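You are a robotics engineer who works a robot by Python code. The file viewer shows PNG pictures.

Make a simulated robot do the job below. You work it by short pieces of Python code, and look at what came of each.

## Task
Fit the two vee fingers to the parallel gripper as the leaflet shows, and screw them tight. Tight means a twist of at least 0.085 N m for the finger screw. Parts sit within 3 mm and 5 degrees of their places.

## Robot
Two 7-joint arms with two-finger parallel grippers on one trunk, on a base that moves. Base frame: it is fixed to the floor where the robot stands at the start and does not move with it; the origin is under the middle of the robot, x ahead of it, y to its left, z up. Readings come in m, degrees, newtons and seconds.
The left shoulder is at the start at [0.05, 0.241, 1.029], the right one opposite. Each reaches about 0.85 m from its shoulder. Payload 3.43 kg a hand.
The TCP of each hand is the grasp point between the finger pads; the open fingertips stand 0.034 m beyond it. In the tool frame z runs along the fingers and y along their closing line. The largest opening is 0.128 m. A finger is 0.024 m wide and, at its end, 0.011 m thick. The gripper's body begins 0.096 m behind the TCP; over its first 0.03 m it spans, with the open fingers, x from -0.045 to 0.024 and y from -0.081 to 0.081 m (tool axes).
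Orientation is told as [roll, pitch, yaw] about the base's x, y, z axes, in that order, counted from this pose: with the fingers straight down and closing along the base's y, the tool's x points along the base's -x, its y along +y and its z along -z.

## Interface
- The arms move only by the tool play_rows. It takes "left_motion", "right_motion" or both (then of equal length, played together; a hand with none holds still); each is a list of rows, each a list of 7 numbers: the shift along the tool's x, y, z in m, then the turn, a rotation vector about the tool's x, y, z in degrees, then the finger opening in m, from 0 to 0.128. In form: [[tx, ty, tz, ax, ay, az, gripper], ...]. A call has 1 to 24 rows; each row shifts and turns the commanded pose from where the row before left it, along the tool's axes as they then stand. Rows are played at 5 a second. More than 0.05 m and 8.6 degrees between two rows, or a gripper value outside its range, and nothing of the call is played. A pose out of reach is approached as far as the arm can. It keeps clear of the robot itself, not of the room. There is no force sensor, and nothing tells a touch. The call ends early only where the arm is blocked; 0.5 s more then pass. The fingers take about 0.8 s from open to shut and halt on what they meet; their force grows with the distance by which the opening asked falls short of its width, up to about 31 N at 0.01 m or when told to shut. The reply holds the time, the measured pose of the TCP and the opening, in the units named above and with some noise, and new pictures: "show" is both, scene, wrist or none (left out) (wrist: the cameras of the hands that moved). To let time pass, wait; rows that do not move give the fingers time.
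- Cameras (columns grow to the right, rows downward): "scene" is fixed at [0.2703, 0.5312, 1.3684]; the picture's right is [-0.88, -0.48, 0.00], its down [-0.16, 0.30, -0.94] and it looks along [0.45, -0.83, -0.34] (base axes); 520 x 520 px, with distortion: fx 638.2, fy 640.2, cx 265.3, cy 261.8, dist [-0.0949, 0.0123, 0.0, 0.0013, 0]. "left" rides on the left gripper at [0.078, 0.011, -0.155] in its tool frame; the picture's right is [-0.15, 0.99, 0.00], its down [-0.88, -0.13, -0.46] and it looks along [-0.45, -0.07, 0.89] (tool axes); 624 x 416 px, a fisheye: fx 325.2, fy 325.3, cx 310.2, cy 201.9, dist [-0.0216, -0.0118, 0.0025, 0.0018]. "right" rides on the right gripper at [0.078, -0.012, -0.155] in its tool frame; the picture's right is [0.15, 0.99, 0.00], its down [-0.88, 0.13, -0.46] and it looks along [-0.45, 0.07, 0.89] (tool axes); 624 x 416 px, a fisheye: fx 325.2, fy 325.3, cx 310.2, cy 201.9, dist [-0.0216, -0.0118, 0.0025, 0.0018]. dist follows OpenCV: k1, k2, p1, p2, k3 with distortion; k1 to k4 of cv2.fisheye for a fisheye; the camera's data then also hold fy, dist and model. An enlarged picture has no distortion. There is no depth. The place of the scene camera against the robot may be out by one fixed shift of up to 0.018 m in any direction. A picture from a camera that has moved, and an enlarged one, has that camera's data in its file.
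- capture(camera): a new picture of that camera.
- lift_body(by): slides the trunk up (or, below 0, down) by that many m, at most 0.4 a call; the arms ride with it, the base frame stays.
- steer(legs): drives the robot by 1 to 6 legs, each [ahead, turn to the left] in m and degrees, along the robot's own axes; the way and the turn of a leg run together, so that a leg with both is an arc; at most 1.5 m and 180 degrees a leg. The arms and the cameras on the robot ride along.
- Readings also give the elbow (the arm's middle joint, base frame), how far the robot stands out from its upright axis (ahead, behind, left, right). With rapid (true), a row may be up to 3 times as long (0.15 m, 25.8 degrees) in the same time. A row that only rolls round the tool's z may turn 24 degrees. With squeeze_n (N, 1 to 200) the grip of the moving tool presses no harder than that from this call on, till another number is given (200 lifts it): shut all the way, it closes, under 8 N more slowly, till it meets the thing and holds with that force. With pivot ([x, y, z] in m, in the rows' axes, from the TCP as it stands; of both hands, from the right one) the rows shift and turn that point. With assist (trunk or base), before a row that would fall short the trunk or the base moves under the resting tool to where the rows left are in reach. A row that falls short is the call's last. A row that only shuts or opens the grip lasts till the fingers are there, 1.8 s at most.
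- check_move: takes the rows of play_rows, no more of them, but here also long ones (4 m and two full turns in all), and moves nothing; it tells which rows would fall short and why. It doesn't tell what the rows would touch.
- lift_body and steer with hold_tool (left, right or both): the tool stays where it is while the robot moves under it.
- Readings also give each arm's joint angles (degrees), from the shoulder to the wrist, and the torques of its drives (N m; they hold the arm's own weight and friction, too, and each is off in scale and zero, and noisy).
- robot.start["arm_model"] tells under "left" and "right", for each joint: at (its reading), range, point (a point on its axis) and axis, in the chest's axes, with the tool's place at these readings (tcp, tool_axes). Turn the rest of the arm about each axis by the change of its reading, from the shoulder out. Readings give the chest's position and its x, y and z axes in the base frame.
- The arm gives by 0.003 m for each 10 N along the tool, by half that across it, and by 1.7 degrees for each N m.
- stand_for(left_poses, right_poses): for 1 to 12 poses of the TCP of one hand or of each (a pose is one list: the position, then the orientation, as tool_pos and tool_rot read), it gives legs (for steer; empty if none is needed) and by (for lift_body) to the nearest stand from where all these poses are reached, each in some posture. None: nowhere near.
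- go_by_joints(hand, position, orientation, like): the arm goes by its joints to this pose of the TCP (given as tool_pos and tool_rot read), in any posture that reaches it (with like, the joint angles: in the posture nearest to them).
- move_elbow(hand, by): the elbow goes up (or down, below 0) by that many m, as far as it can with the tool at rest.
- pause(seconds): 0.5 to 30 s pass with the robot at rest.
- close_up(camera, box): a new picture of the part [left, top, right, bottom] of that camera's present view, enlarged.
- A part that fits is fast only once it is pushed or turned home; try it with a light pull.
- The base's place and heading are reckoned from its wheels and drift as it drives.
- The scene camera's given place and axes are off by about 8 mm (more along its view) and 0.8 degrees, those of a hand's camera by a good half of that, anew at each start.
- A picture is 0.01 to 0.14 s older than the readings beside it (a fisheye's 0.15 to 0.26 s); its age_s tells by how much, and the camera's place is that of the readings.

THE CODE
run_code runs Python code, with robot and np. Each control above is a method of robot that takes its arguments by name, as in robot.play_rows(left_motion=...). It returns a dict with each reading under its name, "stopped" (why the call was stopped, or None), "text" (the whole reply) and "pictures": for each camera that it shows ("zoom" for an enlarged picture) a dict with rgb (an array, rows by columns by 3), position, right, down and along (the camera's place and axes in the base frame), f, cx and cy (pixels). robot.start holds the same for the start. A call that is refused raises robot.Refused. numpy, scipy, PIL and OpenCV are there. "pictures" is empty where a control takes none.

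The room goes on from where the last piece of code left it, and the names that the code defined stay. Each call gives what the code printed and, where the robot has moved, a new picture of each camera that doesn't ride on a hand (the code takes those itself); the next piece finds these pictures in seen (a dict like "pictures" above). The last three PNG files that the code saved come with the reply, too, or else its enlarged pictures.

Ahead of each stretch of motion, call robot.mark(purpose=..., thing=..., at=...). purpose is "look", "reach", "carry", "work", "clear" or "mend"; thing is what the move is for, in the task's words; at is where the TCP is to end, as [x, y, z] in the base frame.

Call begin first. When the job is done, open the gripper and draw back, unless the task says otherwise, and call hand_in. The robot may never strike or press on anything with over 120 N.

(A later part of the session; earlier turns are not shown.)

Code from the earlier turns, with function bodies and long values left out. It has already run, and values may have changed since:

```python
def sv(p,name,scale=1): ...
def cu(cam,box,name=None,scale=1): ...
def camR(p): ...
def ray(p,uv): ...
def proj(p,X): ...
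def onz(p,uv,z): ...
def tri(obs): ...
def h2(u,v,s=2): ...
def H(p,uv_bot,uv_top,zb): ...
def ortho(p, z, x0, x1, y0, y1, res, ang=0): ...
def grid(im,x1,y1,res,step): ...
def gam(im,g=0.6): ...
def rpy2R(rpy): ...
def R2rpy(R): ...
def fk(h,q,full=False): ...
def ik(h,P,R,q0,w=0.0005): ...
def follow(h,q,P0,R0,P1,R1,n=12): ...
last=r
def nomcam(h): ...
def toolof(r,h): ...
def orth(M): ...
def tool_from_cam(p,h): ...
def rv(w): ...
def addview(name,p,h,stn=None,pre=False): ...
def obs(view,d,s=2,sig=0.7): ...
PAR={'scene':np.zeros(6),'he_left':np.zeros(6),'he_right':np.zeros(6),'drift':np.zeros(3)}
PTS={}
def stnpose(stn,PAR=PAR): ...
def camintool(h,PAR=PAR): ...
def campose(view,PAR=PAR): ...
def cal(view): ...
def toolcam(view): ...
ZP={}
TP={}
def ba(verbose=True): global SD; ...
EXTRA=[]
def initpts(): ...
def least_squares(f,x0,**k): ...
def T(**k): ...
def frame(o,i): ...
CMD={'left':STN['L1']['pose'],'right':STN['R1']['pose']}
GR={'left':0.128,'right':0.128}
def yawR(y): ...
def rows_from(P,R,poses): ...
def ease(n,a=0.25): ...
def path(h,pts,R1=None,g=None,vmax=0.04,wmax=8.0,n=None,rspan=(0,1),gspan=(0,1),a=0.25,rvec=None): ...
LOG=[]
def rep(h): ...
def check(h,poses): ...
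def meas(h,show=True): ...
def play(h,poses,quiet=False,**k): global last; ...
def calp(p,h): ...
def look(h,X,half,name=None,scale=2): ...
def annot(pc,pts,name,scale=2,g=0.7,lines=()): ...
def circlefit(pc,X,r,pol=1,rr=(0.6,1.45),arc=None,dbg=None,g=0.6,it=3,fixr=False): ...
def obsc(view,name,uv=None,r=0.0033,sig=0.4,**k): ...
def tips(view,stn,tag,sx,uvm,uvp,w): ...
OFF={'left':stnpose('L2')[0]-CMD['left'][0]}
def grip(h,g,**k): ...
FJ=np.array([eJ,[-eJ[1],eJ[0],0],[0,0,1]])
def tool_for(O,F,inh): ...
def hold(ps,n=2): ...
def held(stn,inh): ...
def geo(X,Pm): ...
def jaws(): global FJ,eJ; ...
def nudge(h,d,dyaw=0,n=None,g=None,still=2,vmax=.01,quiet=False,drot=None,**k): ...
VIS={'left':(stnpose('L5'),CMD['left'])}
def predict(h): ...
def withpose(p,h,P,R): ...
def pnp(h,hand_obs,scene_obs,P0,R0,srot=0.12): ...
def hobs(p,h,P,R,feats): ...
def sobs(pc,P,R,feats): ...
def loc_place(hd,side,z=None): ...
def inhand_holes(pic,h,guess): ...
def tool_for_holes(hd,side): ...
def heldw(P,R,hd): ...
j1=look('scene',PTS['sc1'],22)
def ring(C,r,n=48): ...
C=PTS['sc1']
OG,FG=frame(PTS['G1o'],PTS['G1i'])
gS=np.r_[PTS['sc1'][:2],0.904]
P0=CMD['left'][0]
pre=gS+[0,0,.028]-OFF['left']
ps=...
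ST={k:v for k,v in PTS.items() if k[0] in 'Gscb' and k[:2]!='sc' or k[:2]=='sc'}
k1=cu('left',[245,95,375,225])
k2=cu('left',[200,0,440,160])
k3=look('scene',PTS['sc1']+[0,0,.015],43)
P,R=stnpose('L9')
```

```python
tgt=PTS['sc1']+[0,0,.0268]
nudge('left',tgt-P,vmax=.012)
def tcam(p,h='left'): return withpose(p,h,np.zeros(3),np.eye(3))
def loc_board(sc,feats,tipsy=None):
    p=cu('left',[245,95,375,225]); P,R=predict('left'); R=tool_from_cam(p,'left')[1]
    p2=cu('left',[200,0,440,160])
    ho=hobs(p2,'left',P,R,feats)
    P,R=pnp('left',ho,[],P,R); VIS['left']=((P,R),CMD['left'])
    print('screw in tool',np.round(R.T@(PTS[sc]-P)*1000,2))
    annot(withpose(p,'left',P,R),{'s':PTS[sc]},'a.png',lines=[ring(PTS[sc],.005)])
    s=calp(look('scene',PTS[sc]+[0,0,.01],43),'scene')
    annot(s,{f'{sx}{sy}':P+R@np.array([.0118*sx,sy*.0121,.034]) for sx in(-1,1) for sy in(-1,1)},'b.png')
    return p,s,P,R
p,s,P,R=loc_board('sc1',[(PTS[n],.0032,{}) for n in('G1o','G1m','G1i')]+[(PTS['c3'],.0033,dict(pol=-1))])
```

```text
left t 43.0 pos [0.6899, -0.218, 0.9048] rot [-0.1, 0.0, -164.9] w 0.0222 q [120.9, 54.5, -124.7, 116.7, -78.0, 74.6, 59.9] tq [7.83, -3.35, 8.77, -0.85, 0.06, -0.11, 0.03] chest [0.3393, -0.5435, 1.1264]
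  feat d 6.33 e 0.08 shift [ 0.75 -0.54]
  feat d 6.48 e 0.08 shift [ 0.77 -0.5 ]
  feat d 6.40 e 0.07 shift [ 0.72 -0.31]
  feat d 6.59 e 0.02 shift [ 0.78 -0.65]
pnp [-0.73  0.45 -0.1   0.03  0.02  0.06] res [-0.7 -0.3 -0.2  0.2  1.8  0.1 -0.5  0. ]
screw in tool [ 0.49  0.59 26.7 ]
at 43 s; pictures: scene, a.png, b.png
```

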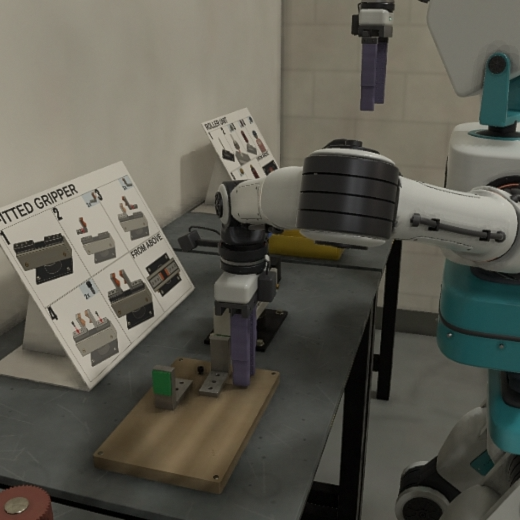

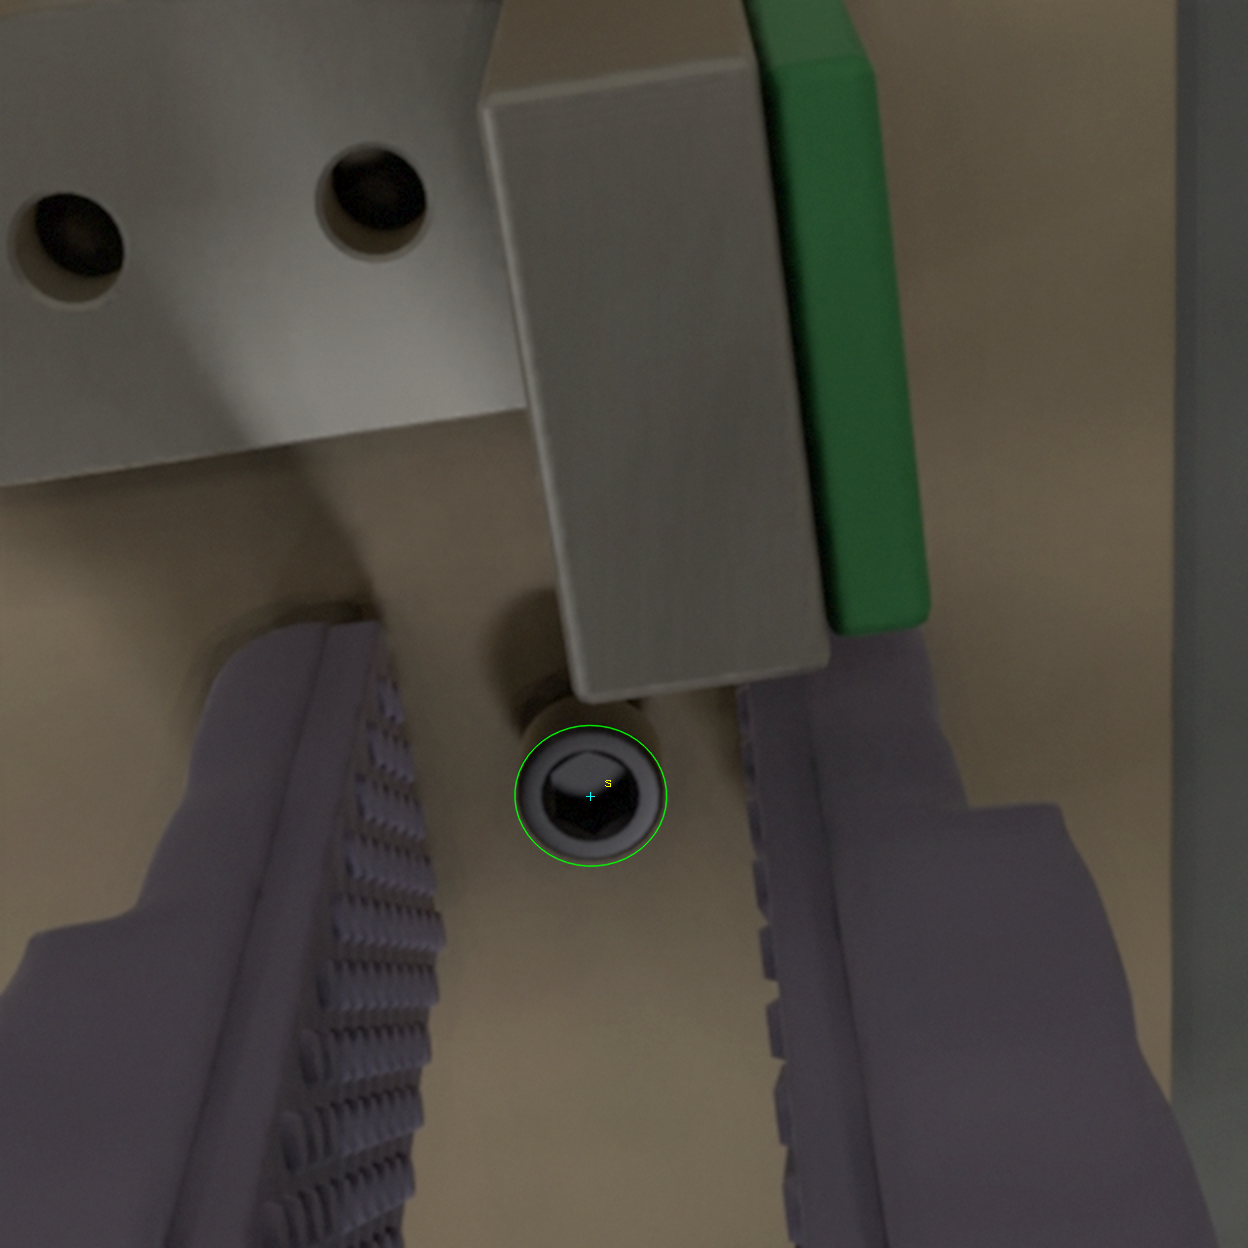

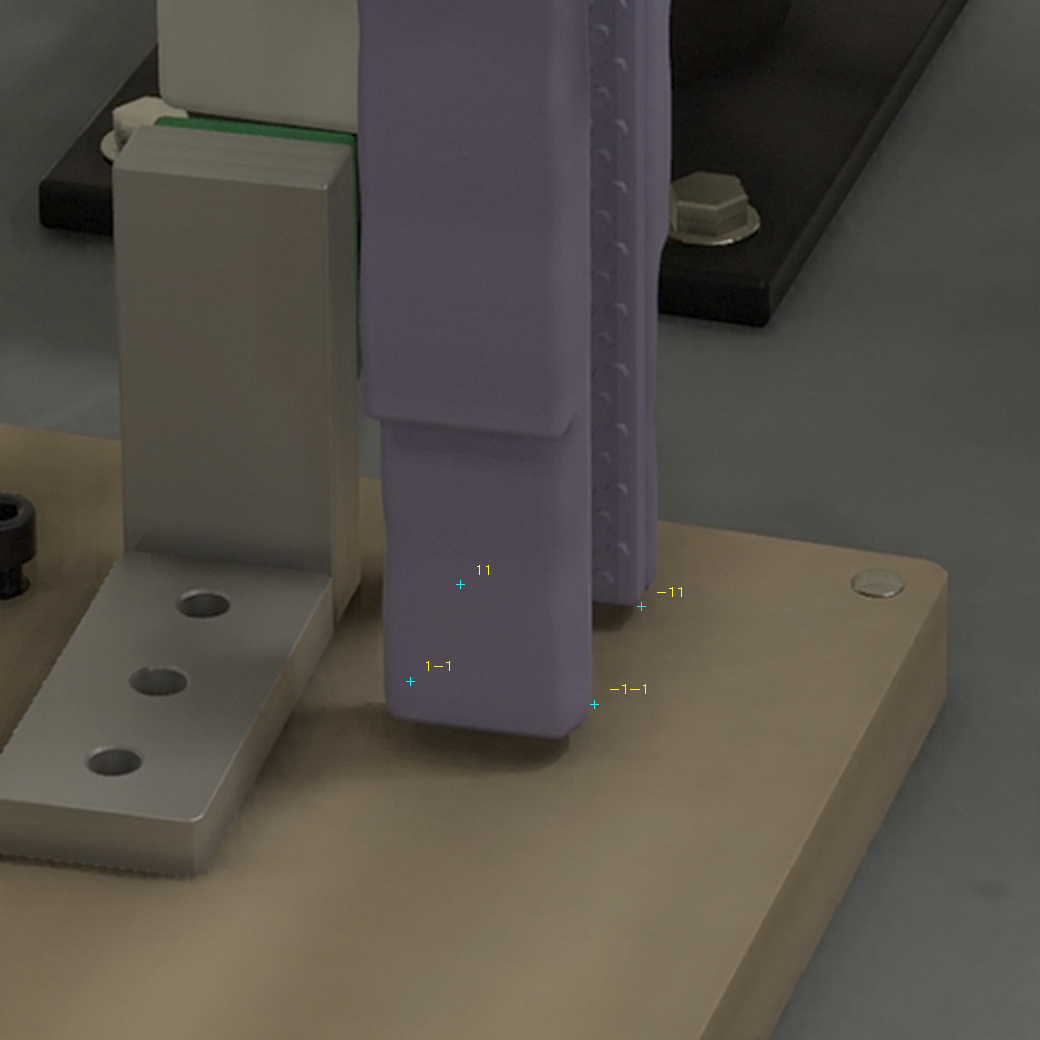

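```python
Pc,Rc=CMD['left']; Pn=Pc+R@np.array([.0003,.00055,0])
play('left',[(Pn,Rc,0.022),(Pn,Rc,0.0)]+[(Pn,Rc,0.0)]*3)
m1=cu('left',[270,130,350,210]); annot(tcam(m1),{'s':np.array([0,0,.0267])},'a.png',lines=[ring(np.array([0,0,.0267]),.005)])
```

```text
left t 44.5 pos [0.6902, -0.217, 0.9054] rot [0.0, 0.1, -165.0] w 0.0083 q [120.9, 54.4, -124.7, 116.5, -78.0, 74.6, 59.7] tq [7.54, -3.7, 8.62, -0.96, 0.06, -0.1, 0.03] chest [0.3393, -0.5434, 1.1264]
at 45 s; pictures: scene, a.png
```

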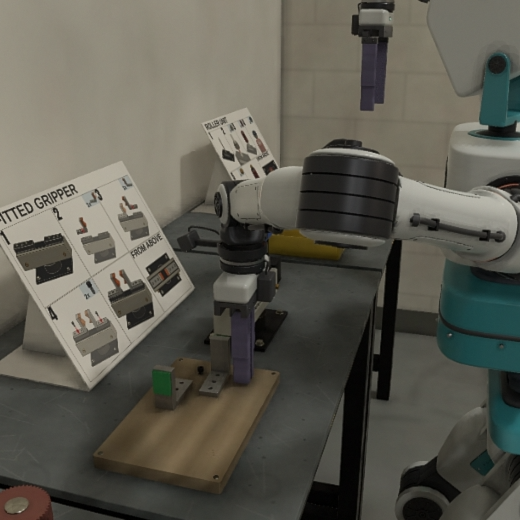

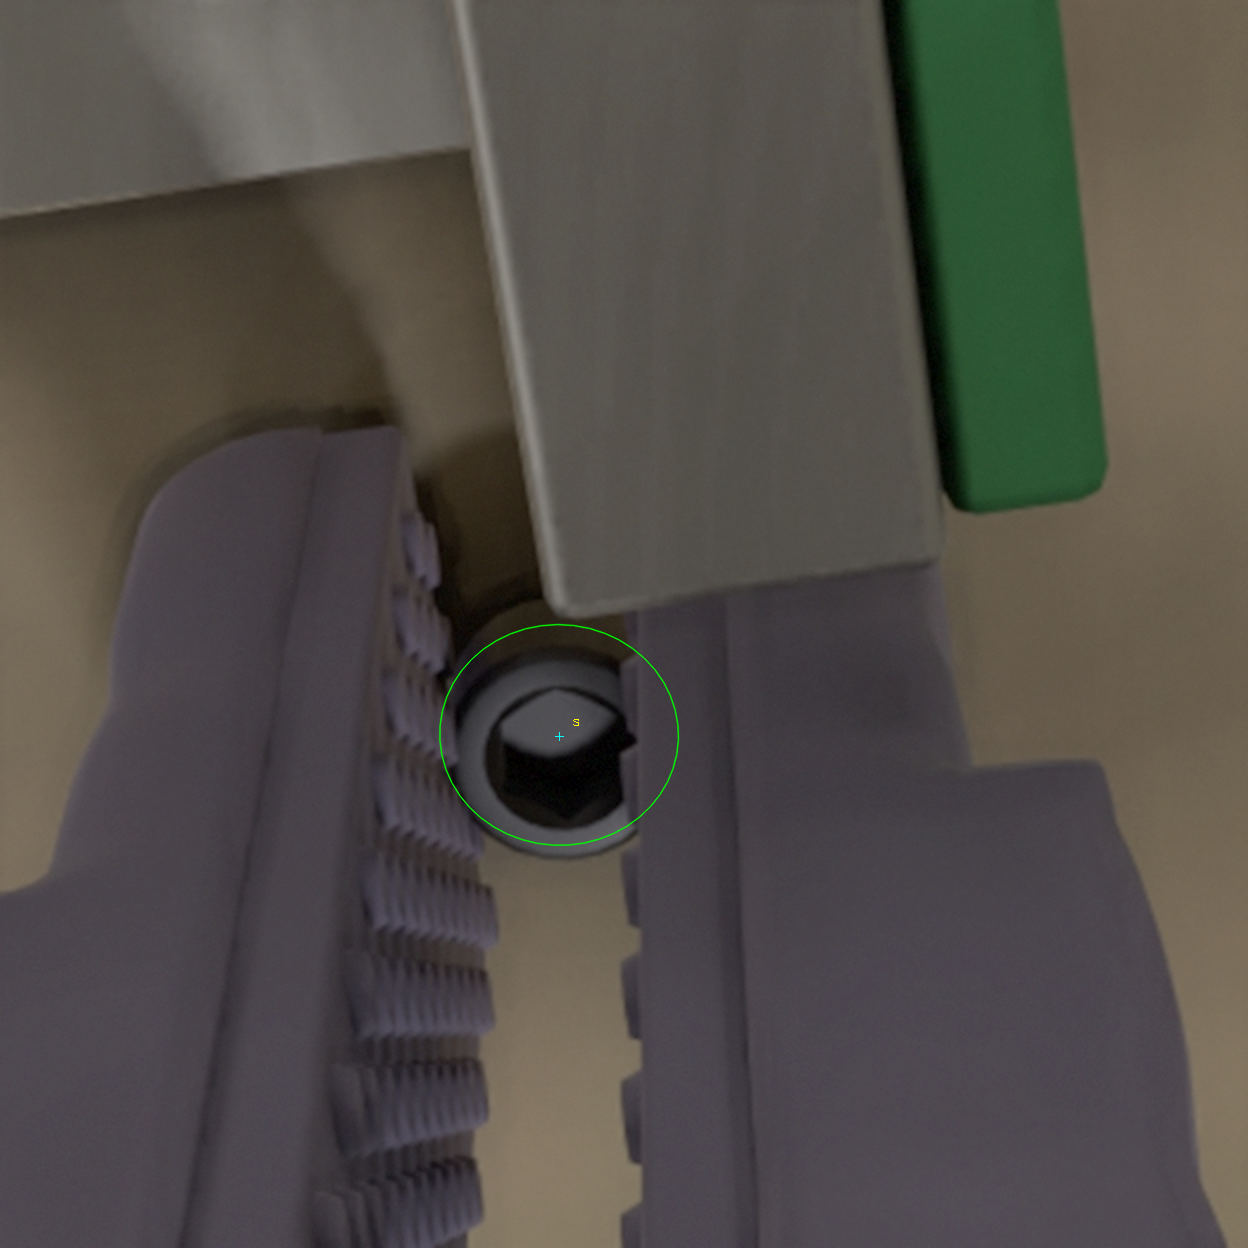

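```python
HL=PTS['hL']+[0,0,.008]; HR=PTS['hR']+[0,0,.008]
robot.mark(purpose='carry',thing='first finger screw',at=(HL+[0,0,.042]).tolist())
P0,R0_=CMD['left']; OFF['left']=np.array([0,0,0]); pre=HL+[0,0,.062]
ps=[(P0+[0,0,z],R0_,0.0) for z in (.002,.006,.012,.021,.034)]
sav=CMD['left']; CMD['left']=ps[-1][:2]
ps+=path('left',[P0+[0,0,.11],[pre[0]-.01,pre[1]+.03,1.045],pre],yawR(282),vmax=.03,rspan=(.25,.97),a=.2); CMD['left']=sav
ps=hold(ps); print(len(ps),check('left',ps)); print(np.array([np.r_[p[0],R2rpy(p[1])[2]] for p in ps]))
```

```text
25 every row is in reach
[[   0.6908   -0.217     0.9076 -165.    ]
 [   0.6908   -0.217     0.9116 -165.    ]
 [   0.6908   -0.217     0.9176 -165.    ]
 [   0.6908   -0.217     0.9266 -165.    ]
 [   0.6908   -0.217     0.9396 -165.    ]
 [   0.6908   -0.217     0.9438 -165.    ]
 [   0.6908   -0.217     0.9522 -165.    ]
 [   0.6908   -0.217     0.9646 -165.    ]
 [   0.6908   -0.217     0.9792 -165.    ]
 [   0.6918   -0.2183    0.9937 -165.    ]
 [   0.6958   -0.2232    1.0068 -158.3306]
 [   0.7023   -0.2312    1.0172 -150.4843]
 [   0.7107   -0.2414    1.0234 -142.638 ]
 [   0.7197   -0.2525    1.0269 -134.7917]
 [   0.7287   -0.2635    1.0304 -126.9453]
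 [   0.7377   -0.2745    1.034  -119.099 ]
 [   0.7467   -0.2856    1.0375 -111.2527]
 [   0.7557   -0.2966    1.041  -103.4064]
 [   0.7638   -0.3087    1.0406  -95.5601]
 [   0.7697   -0.3207    1.0348  -87.7137]
 [   0.7728   -0.3298    1.027   -81.088 ]
 [   0.7748   -0.3359    1.0218  -78.    ]
 [   0.7759   -0.339     1.0191  -78.    ]
 [   0.7759   -0.339     1.0191  -78.    ]
 [   0.7759   -0.339     1.0191  -78.    ]]
at 45 s; pictures: scene
```

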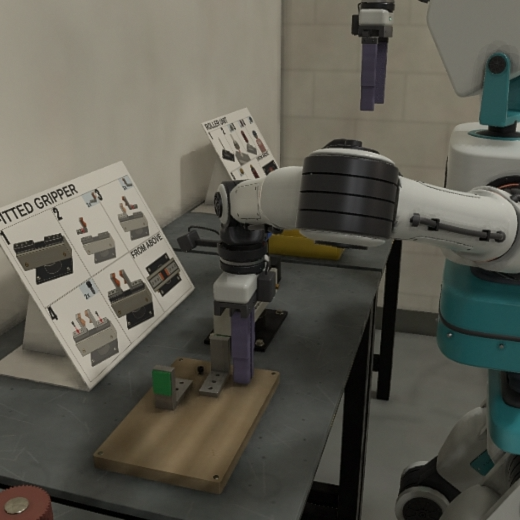

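```python
ps=hold(path('left',[P0+[0,0,.11],[pre[0]-.01,pre[1]+.03,1.045],pre],yawR(282),n=22,rspan=(.27,.99),a=.3))
rw=np.array(rows_from(*CMD['left'],ps)); print(np.round(np.linalg.norm(rw[:,:3],axis=1)*1000),np.round(rw[:,5],1))
assert abs(rw[:,5]).max()<8.6
play('left',ps)
p,P,R=meas('left')
n1=cu('left',[235,40,385,200]); addview('n1',n1,'left','L10')
FL={'Lo':PTS['pLo']*[1,1,0]+[0,0,HL[2]],'Lm':HL,'Li':PTS['pLi']*[1,1,0]+[0,0,HL[2]]}
annot(cal('n1'),FL,'a.png')
n2=cu('left',[270,120,350,200]); annot(tcam(n2),{'s':np.array([0,0,.0267]),'t':np.array([0,0,.0487])},'b.png',lines=[ring(np.array([0,0,.0267]),.005)])
n3=look('scene',HL+[0,0,.02],36); addview('n3',n3,'scene'); annot(cal('n3'),{**FL,'s':P+R@[0,0,.0267],'t':P+R@[0,0,.0487]},'c.png')
```

```text
[ 3.  6.  8. 10. 12. 15. 15. 15. 15. 15. 15. 15. 15. 15. 15. 15. 14. 12. 10.  8.  6.  3.  0.  0.] [ 0.   0.   0.   0.   0.   0.   0.  -6.8 -7.  -7.  -7.  -7.  -7.  -7.  -7.  -7.  -6.9 -5.8 -4.8 -3.7 -2.6 -0.4  0.   0. ]
left t 49.4 pos [0.7757, -0.3384, 1.0201] rot [0.1, -0.1, -78.0] w 0.0083 q [130.9, 23.5, -123.1, 92.2, -52.7, 77.3, 144.9] tq [8.85, -0.26, 7.54, -2.67, 0.04, -0.14, -0.03] chest [0.3378, -0.543, 1.1273]
left cam-derived [ 0.7753 -0.3383  1.0204] [  0.11  -0.13 -78.03] minus cmd mm [-0.58  0.69  1.28] deg [-0.1  -0.13 -0.02]
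at 49 s; pictures: scene, a.png, b.png, c.png
```

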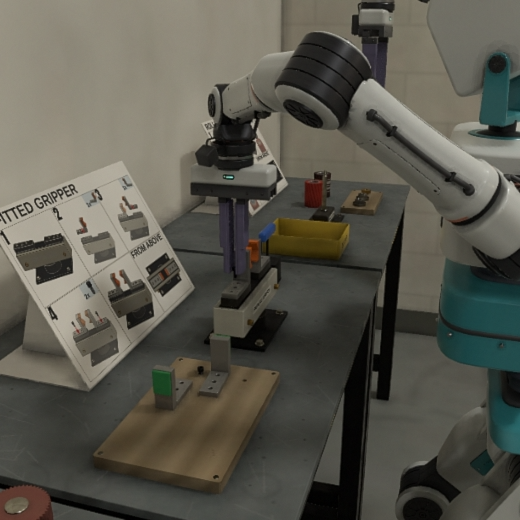

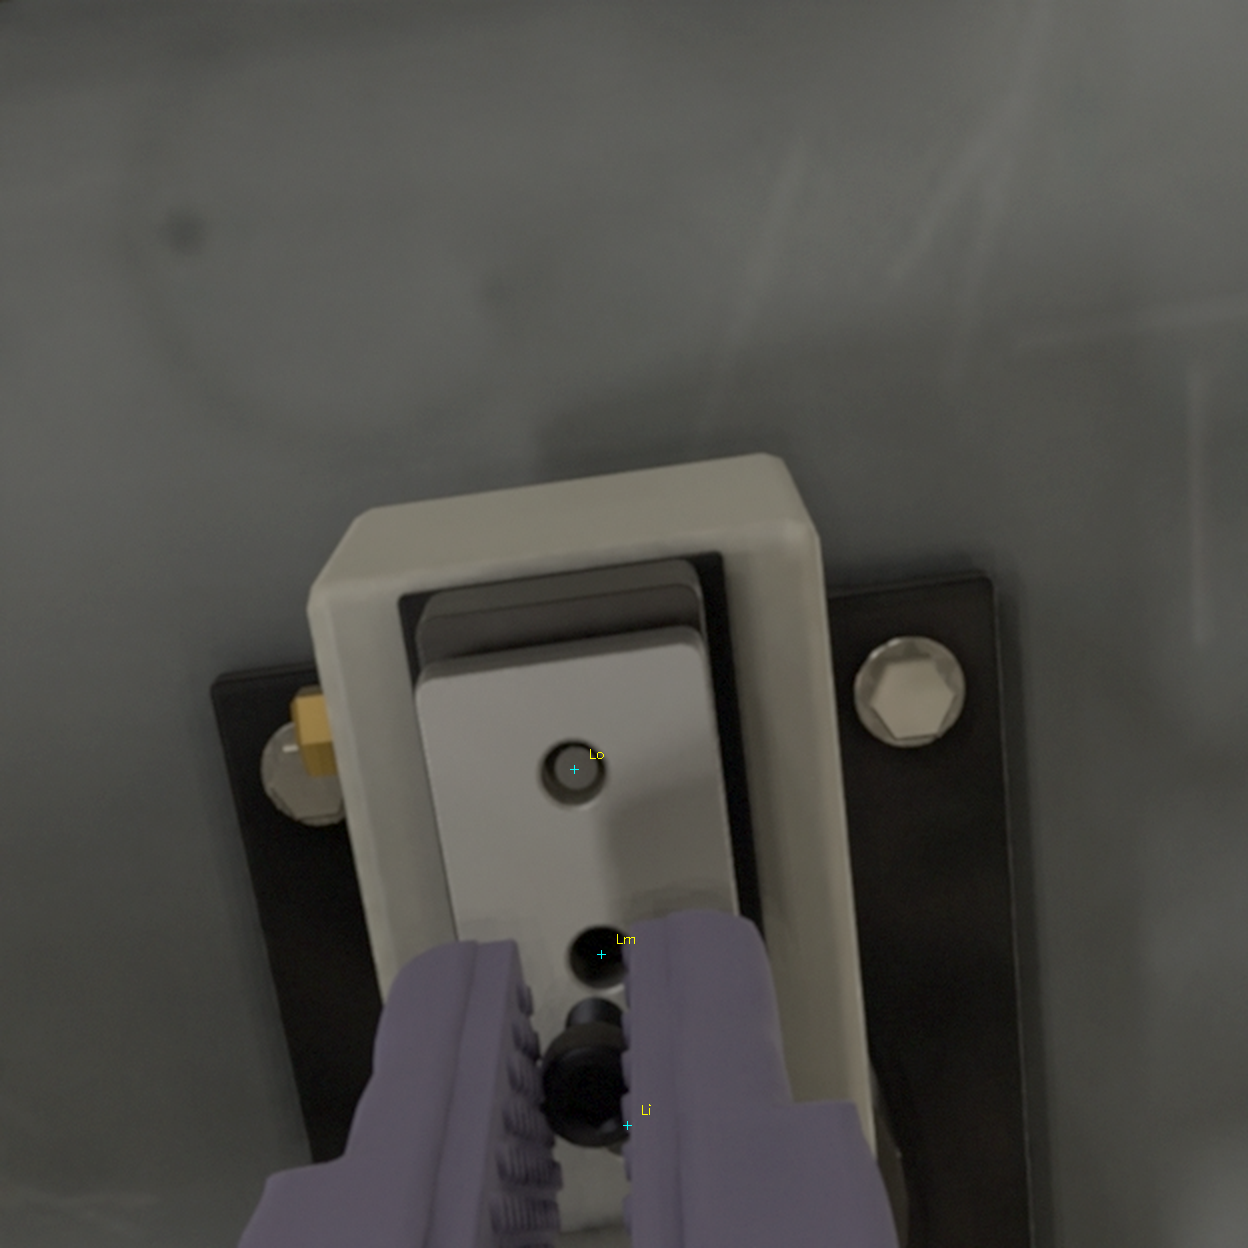

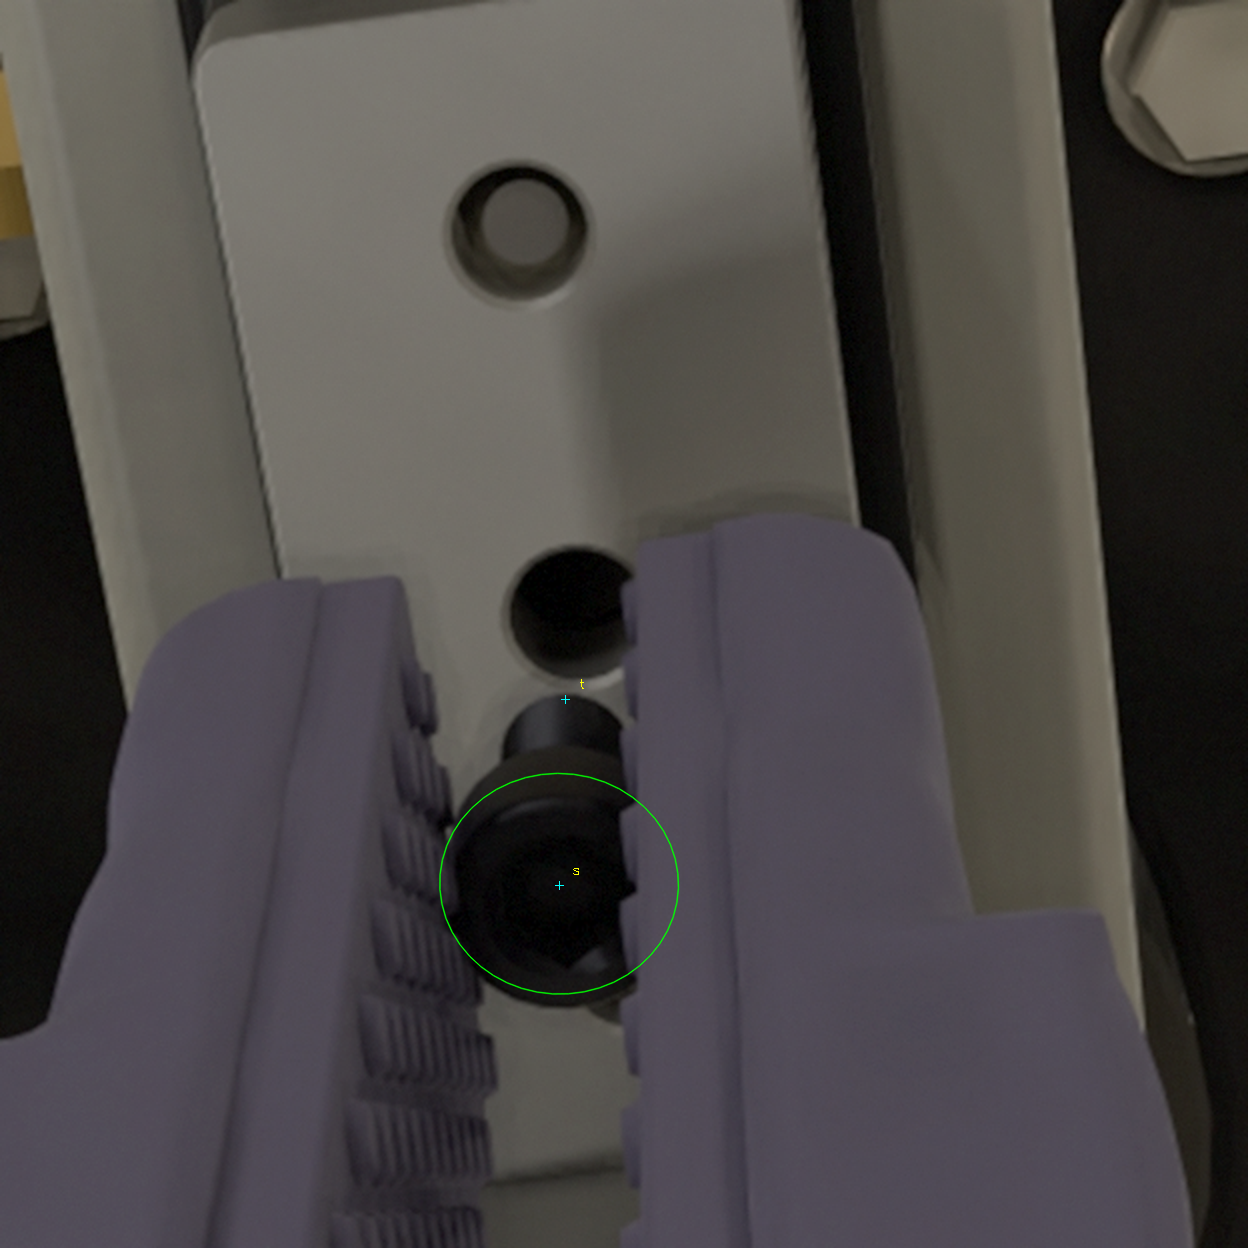

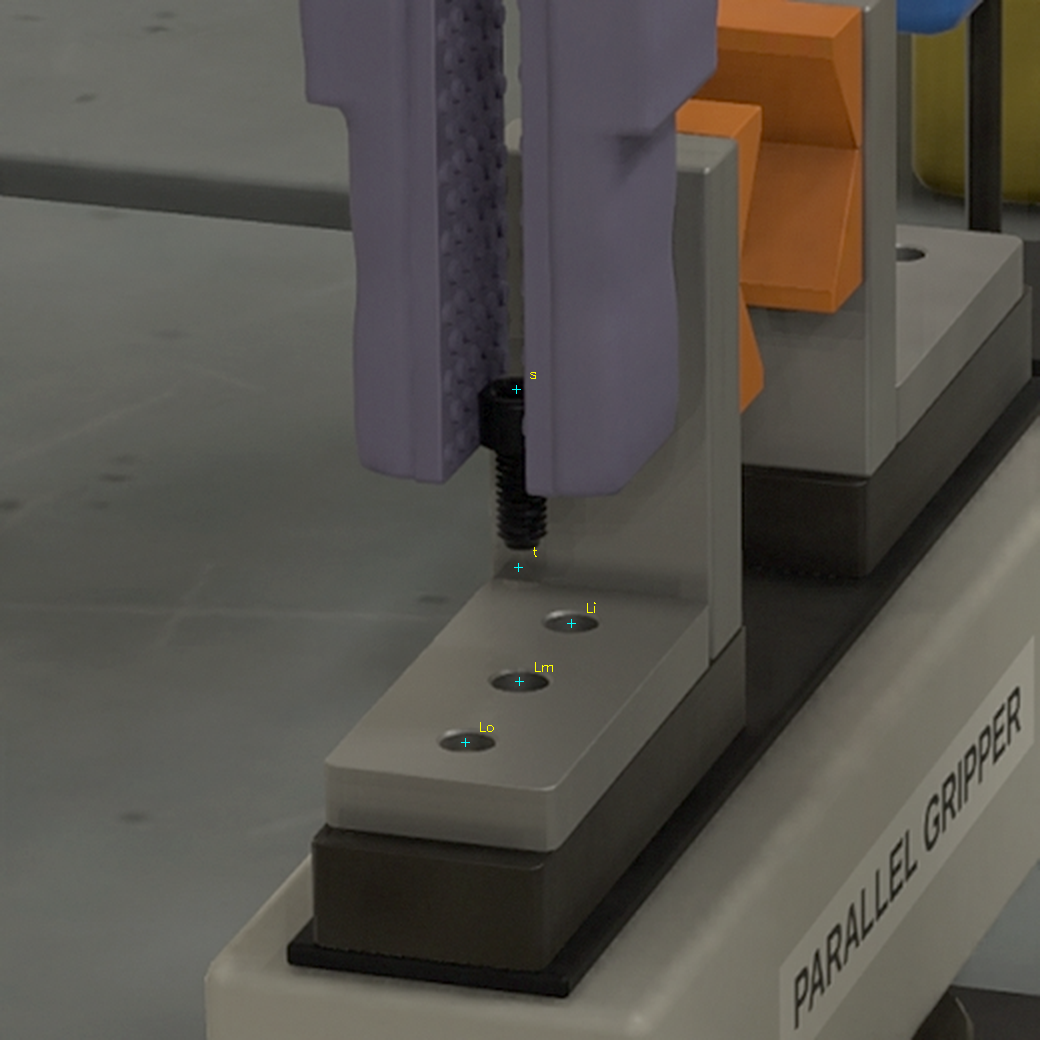

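```python
addview('n2',n2,'left','L10')
for n in FL: PTS[n]=FL[n].copy(); ZP[n]='seat'
obsc('n2','Lo',(520,232),rr=(.8,1.3)); obsc('n2','Lm',(577,612),rr=(.8,1.3),arc=None)
obs('n1',dict(s6=(183,232)),sig=1.5)
obs('n3',dict(Lo=(467,741),Lm=(520,680),Li=(571,622)))
def geo2(X,Pm): return np.r_[(X('Lo')-X('pLo'))[:2]/.00015,(X('Li')-X('pLi'))[:2]/.00015,((X('Lo')+X('Li'))/2-X('Lm'))[:2]/.00003,(np.linalg.norm(X('Lo')-X('Li'))-np.linalg.norm(X('pLo')-X('pLi')))/.00003,(X('Lm')[2]-X('hL')[2]-.008)/.0001]
EXTRA.append(geo2)
tips('n2','L10','t10a',1,(401,577),(640,540),.0104)
obs('n3',{'t10b':(442,482),'t10c':(529,494)},sig=1.5); TP['t10b']=('L10',np.array([.0118,.0052,.034]),[.3,.3,.3]); TP['t10c']=('L10',np.array([.0118,-.0052,.034]),[.3,.3,.3])
ba(False); P,R=stnpose('L10'); VIS['left']=((P,R),CMD['left']); print(PAR['s_L10'],SD['s_L10'],R2rpy(R))
for n in TP:
    if n[:3]=='t10': print(n,np.round(R.T@(PTS[n]-P)*1000,2))
top,e=T(n2=(563,905),n3=(520,391)); print('top',np.round(R.T@(top-P)*1000,2),e)
tip,e=T(n2=(564,752),n3=(521.5,531)); print('taper start',np.round(R.T@(tip-P)*1000,2),e,'vs hole',np.round(FJ@(tip-PTS['Lm'])*1000,2))
print('hole in tool',np.round(R.T@(PTS['Lm']-P)*1000,2),PTS['Lm'],PTS['hL'])
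ax=(tip-top)/np.linalg.norm(tip-top)
n4=look('scene',tip,18); annot(calp(n4,'scene'),{},'a.png',g=.45,lines=[ring(top,.005),ring(top+ax*.006,.005),ring(tip,.003)])
annot(cal('n2'),{},'b.png',g=.45,lines=[ring(top,.005),ring(top+ax*.006,.005),ring(tip,.003),ring(PTS['Lm'],.0033)])
```

```text
n2 Lo [519.1 233.5] d 6.36 e 0.02
n2 Lm [577.4 614.6] d 6.65 e 0.02
[-0.1538  0.2112 -0.311  -0.0039 -0.0353 -0.0183] [0.5487 0.5922 0.5661 0.1295 0.1295 0.13  ] [  0.1434  -0.1392 -78.0435]
t10a- [11.84 -5.09 34.06]
t10a+ [11.91  5.12 34.09]
t10b [11.75  5.13 33.95]
t10c [11.79 -5.3  34.07]
top [-1.06 -0.05 26.88] [8.962015670647485e-05, 8.962015670629681e-05]
taper start [-0.81 -0.15 44.02] [4.862547368867923e-05, 4.862547368856816e-05] vs hole [-0.21 -0.49 18.77]
hole in tool [-0.97  0.29 62.79] [ 0.7758 -0.3391  0.9573] [ 0.7758 -0.3391  0.9492]
at 49 s; pictures: a.png, b.png
```

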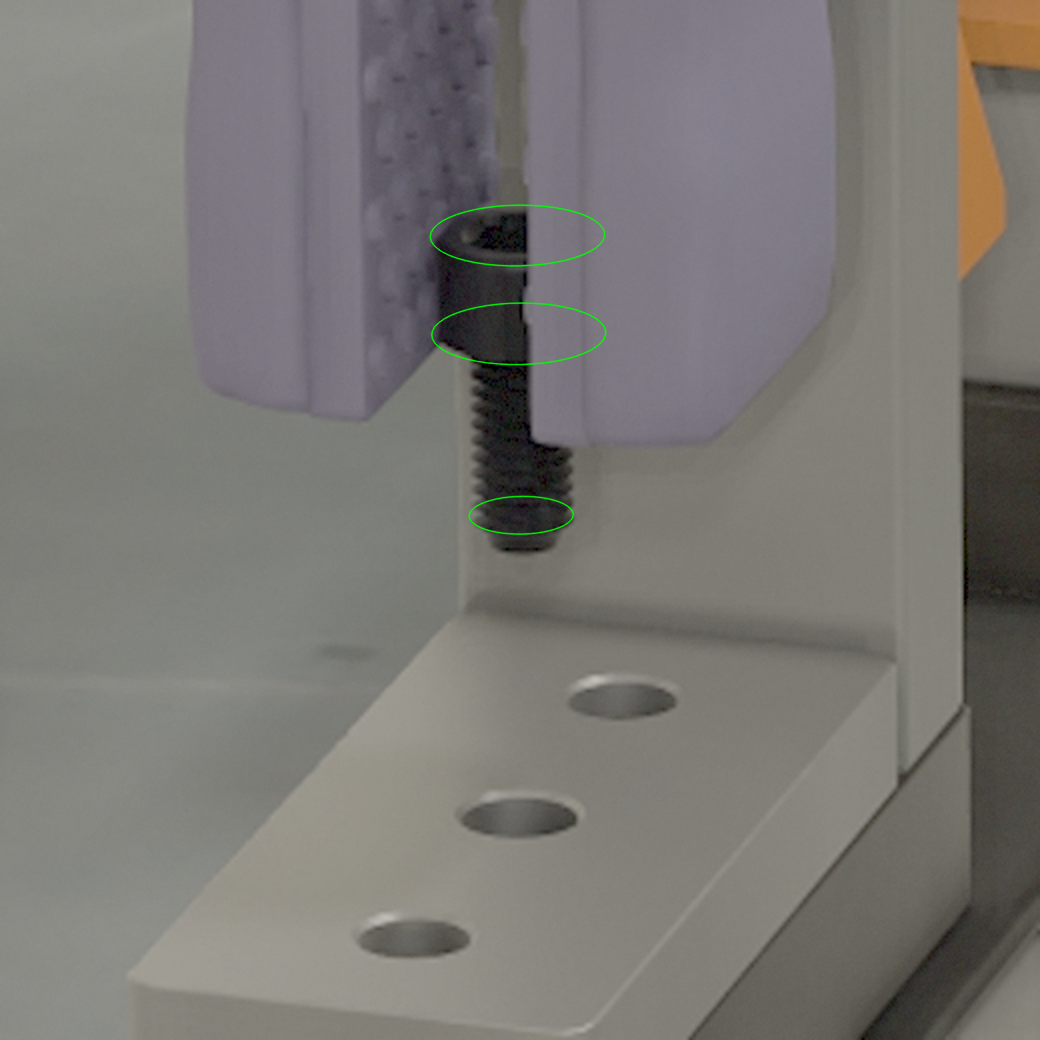

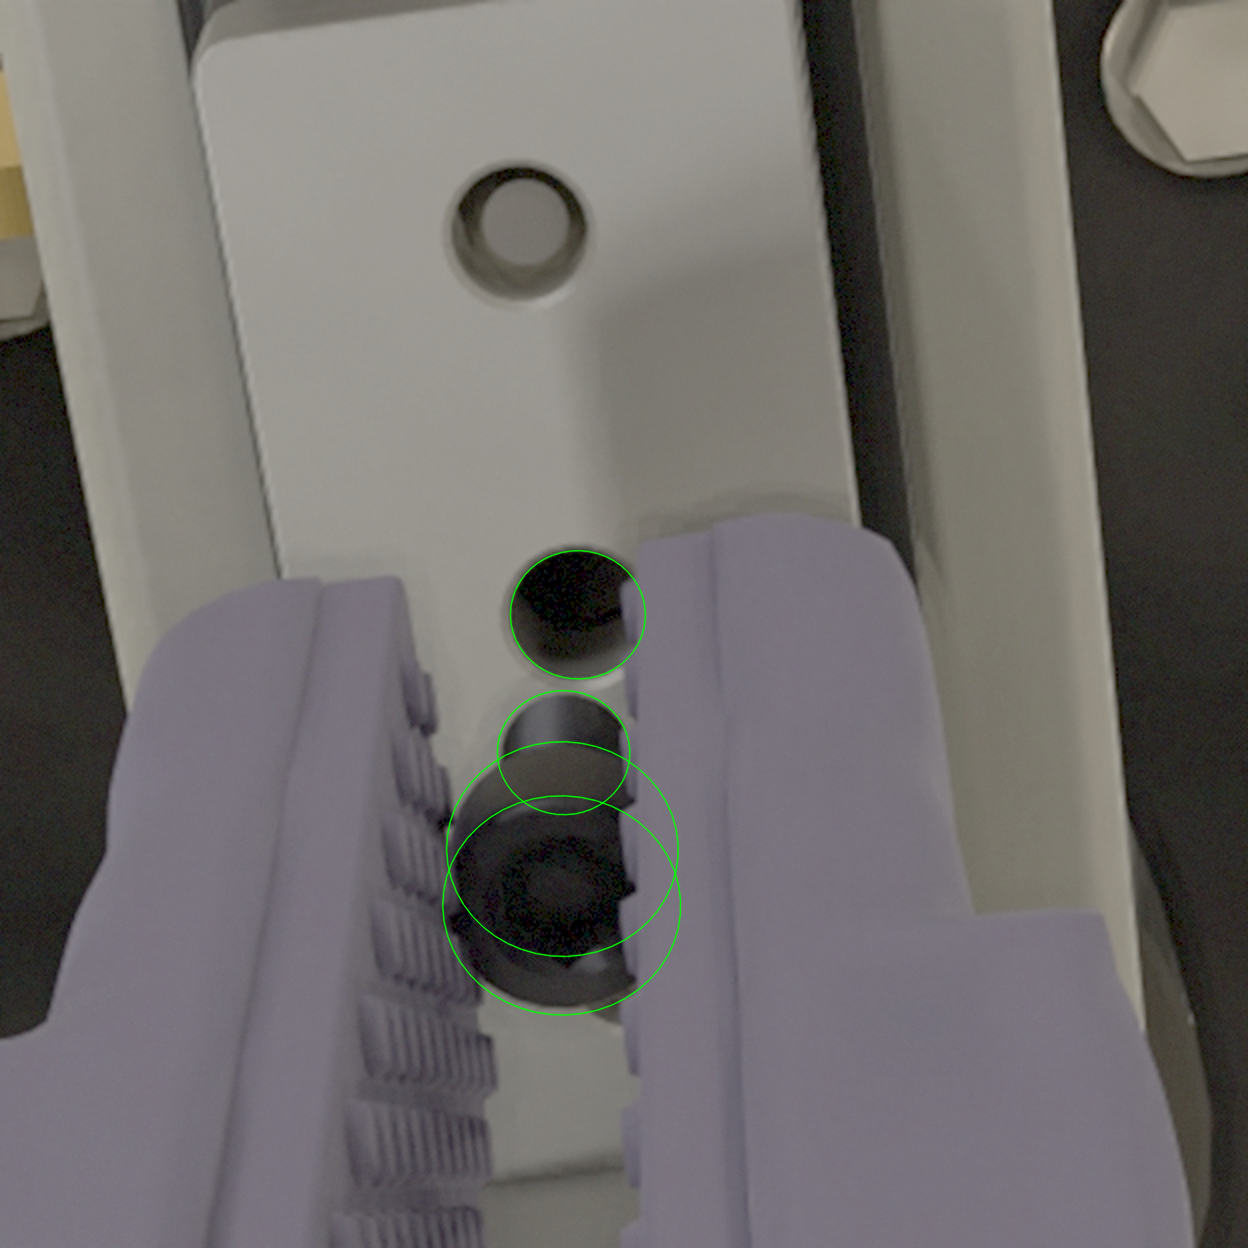

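```python
scr=R.T@((top+tip)/2-P); scr_top=R.T@(top-P); scr_tip=R.T@(tip-P)
Pc,Rc=CMD['left']; lat=FJ.T@np.array([.15,.55,0])/1000
ps=[(Pc+lat*f+[0,0,-z/1000],Rc,0.0) for f,z in [(.5,3),(1,8),(1,13),(1,16),(1,18.5),(1,21),(1,23),(1,24.5)]]
play('left',hold(ps))
def loc_seat(side,box=[270,120,350,200],tipfeat=None,ann=True):
    p=cu('left',box); P,R=predict('left'); R=tool_from_cam(p,'left')[1]
    ho=hobs(p,'left',P,R,[(PTS[side+'o'],.0032,dict(rr=(.75,1.3)))])
    P,R=pnp('left',ho,[],P,R); return p,P,R
p,P,R=loc_seat('L')
s=calp(look('scene',HL+[0,0,.008],18),'scene')
annot(s,{f'{sy}':P+R@np.array([.0118,sy*.0052,.034]) for sy in(-1,1)},'a.png',g=.45,lines=[ring(P+R@scr_top,.005),ring(PTS['Lm'],.0033)])
annot(withpose(p,'left',P,R),{},'b.png',g=.45,lines=[ring(P+R@scr_top,.005),ring(PTS['Lo'],.0032)])
print('tip vs hole',np.round(FJ@(P+R@scr_tip-PTS['Lm'])*1000,2)); meas('left');
```

```text
left t 51.5 pos [0.7759, -0.3381, 0.9952] rot [0.0, 0.1, -78.0] w 0.0083 q [128.8, 23.3, -124.2, 93.6, -54.6, 74.4, 145.9] tq [9.62, -1.38, 8.37, -2.54, 0.12, -0.46, 0.03] chest [0.3376, -0.5428, 1.1274]
  feat d 6.38 e 0.00 shift [-0.15  0.08]
pnp [ 0.15 -0.08  0.02 -0.   -0.   -0.  ] res [0. 0.]
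tip vs hole [-0.13  0.06 -5.71]
left cam-derived [ 0.7757 -0.3393  0.9955] [ -0.03   0.09 -78.16] minus cmd mm [-0.73 -0.18  0.9 ] deg [ 0.08  0.05 -0.16]
at 52 s; pictures: scene, a.png, b.png
```

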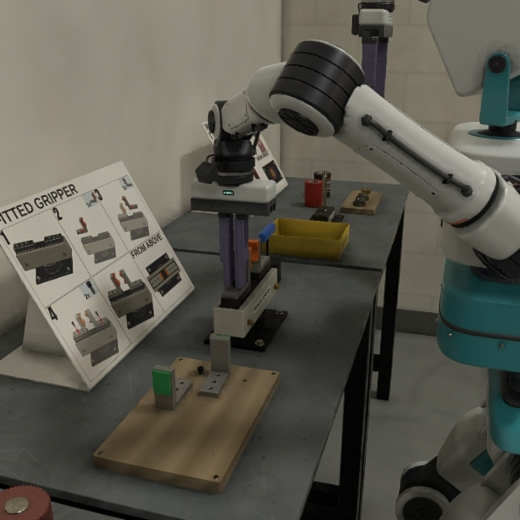

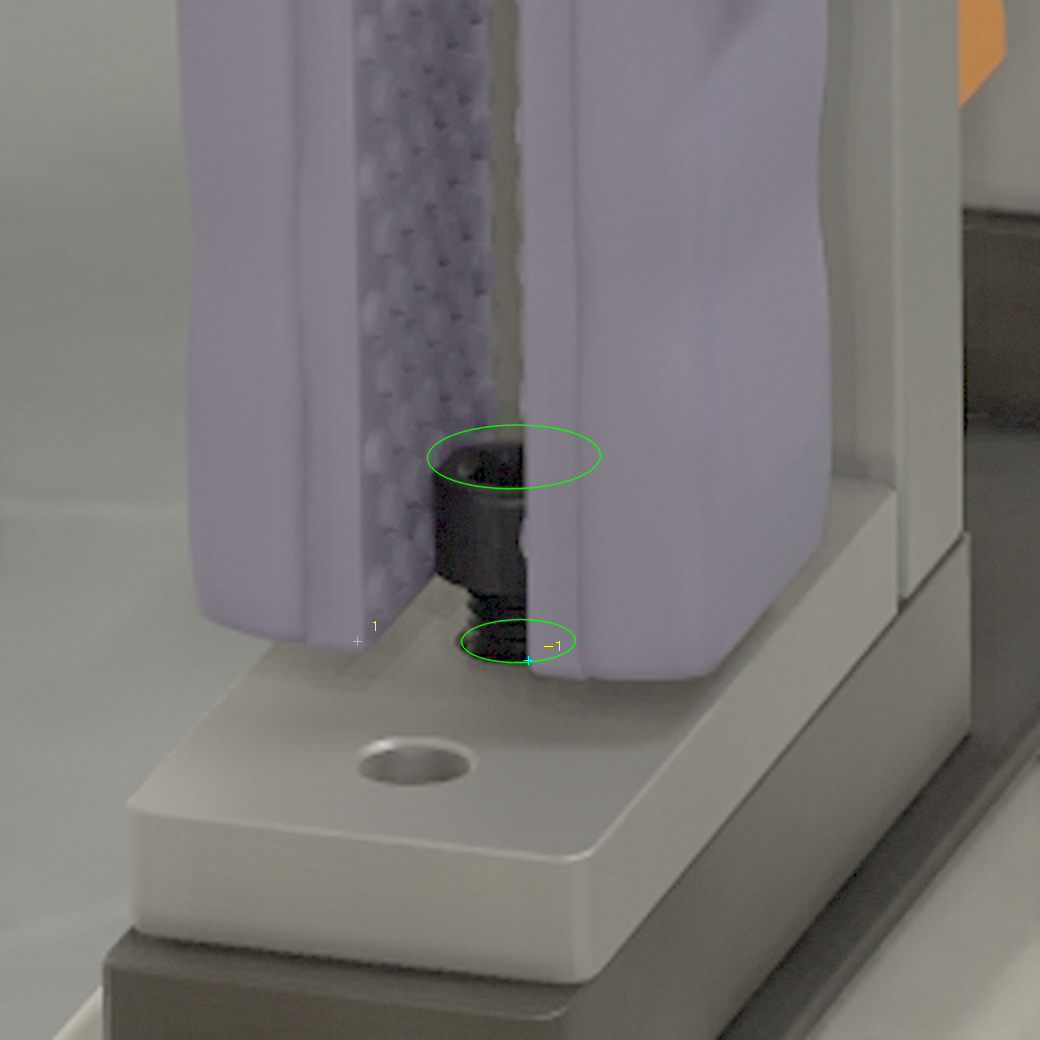

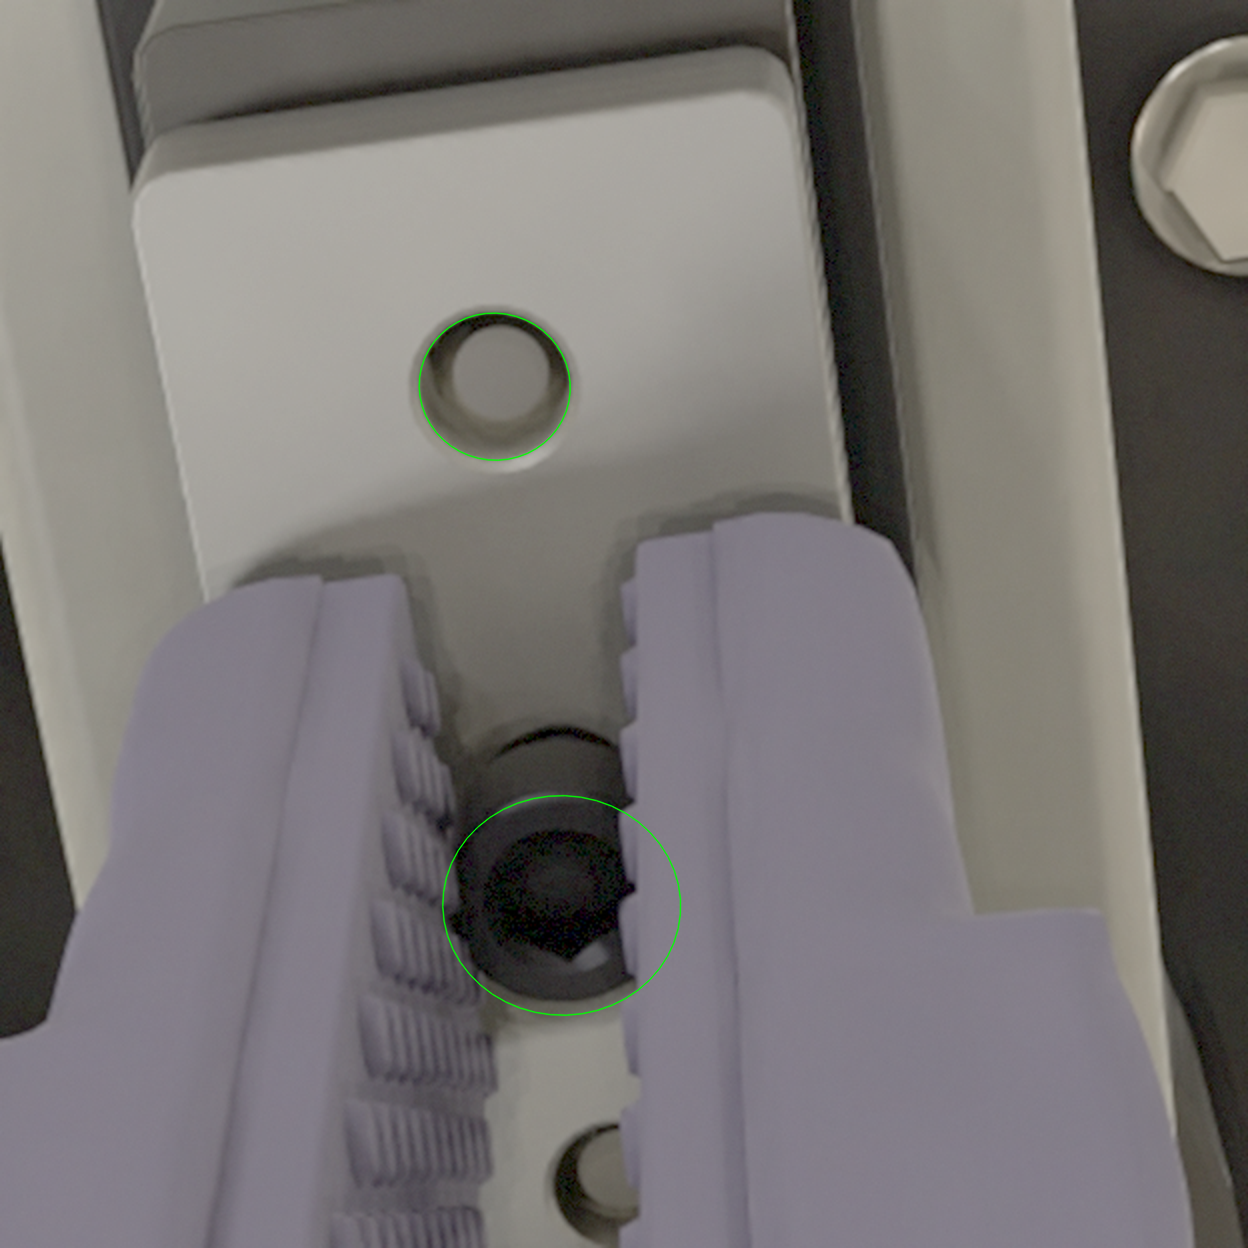

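```python
def roll(h,deg,piv,g,step=24,pre=(),post=1,quiet=False,**k):
    """turn clockwise (seen from above) by deg about the tool-fixed point piv"""
    global last
    n=int(np.ceil(abs(deg)/step-1e-9)); a=deg/n
    rows=[list(map(float,r)) for r in pre]+[[0,0,0,0,0,float(a),float(g)]]*n+[[0,0,0,0,0,0,float(g)]]*post
    piv=np.array(piv,float)
    if np.linalg.norm(piv[:2])>0: k['pivot']=piv.tolist()
    r=robot.play_rows(**{h+'_motion':rows},**k); last=r; LOG.append({a:b for a,b in r.items() if a!='pictures'})
    P,R=CMD[h]; C=P+R@piv
    for w in rows: C=C+R@np.array(w[:3]); R=R@rv(w[3:6])
    CMD[h]=(C-R@piv,R); GR[h]=rows[-1][6]
    extra={a:b for a,b in r.items() if a not in robot.start and a!='pictures' and 'joints allow' not in a}
    if r['stopped'] or extra: print('STOP',r['stopped'],extra); raise RuntimeError('stopped: '+r['text'])
    if not quiet: rep(h); print('   ',[b for a,b in r.items() if 'joints allow' in a],'cmd',CMD[h][0],np.round(R2rpy(R),1))
    return r
print([(a,b) for a,b in last.items() if 'joints allow' in a])
robot.mark(purpose='work',thing='first finger screw',at=(CMD['left'][0]-[0,0,.002]).tolist())
nudge('left',[0,0,-.002],n=2,still=2)
s1=calp(look('scene',HL+[0,0,.008],18),'scene'); annot(s1,{},'a.png',g=.45,lines=[ring(PTS['Lm']+[0,0,z],.005) for z in (.010,)])
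```

```text
[("left joints allow a turn about the tool's z of", [330.0, -40.0])]
left t 52.4 pos [0.7759, -0.3381, 0.9952] rot [0.1, 0.1, -78.0] w 0.0083 q [128.8, 23.3, -124.3, 93.6, -54.6, 74.4, 145.9] tq [8.06, -1.85, 7.61, -2.47, 0.22, -0.6, -0.03] chest [0.3374, -0.5429, 1.1274]
at 52 s; pictures: scene, a.png
```

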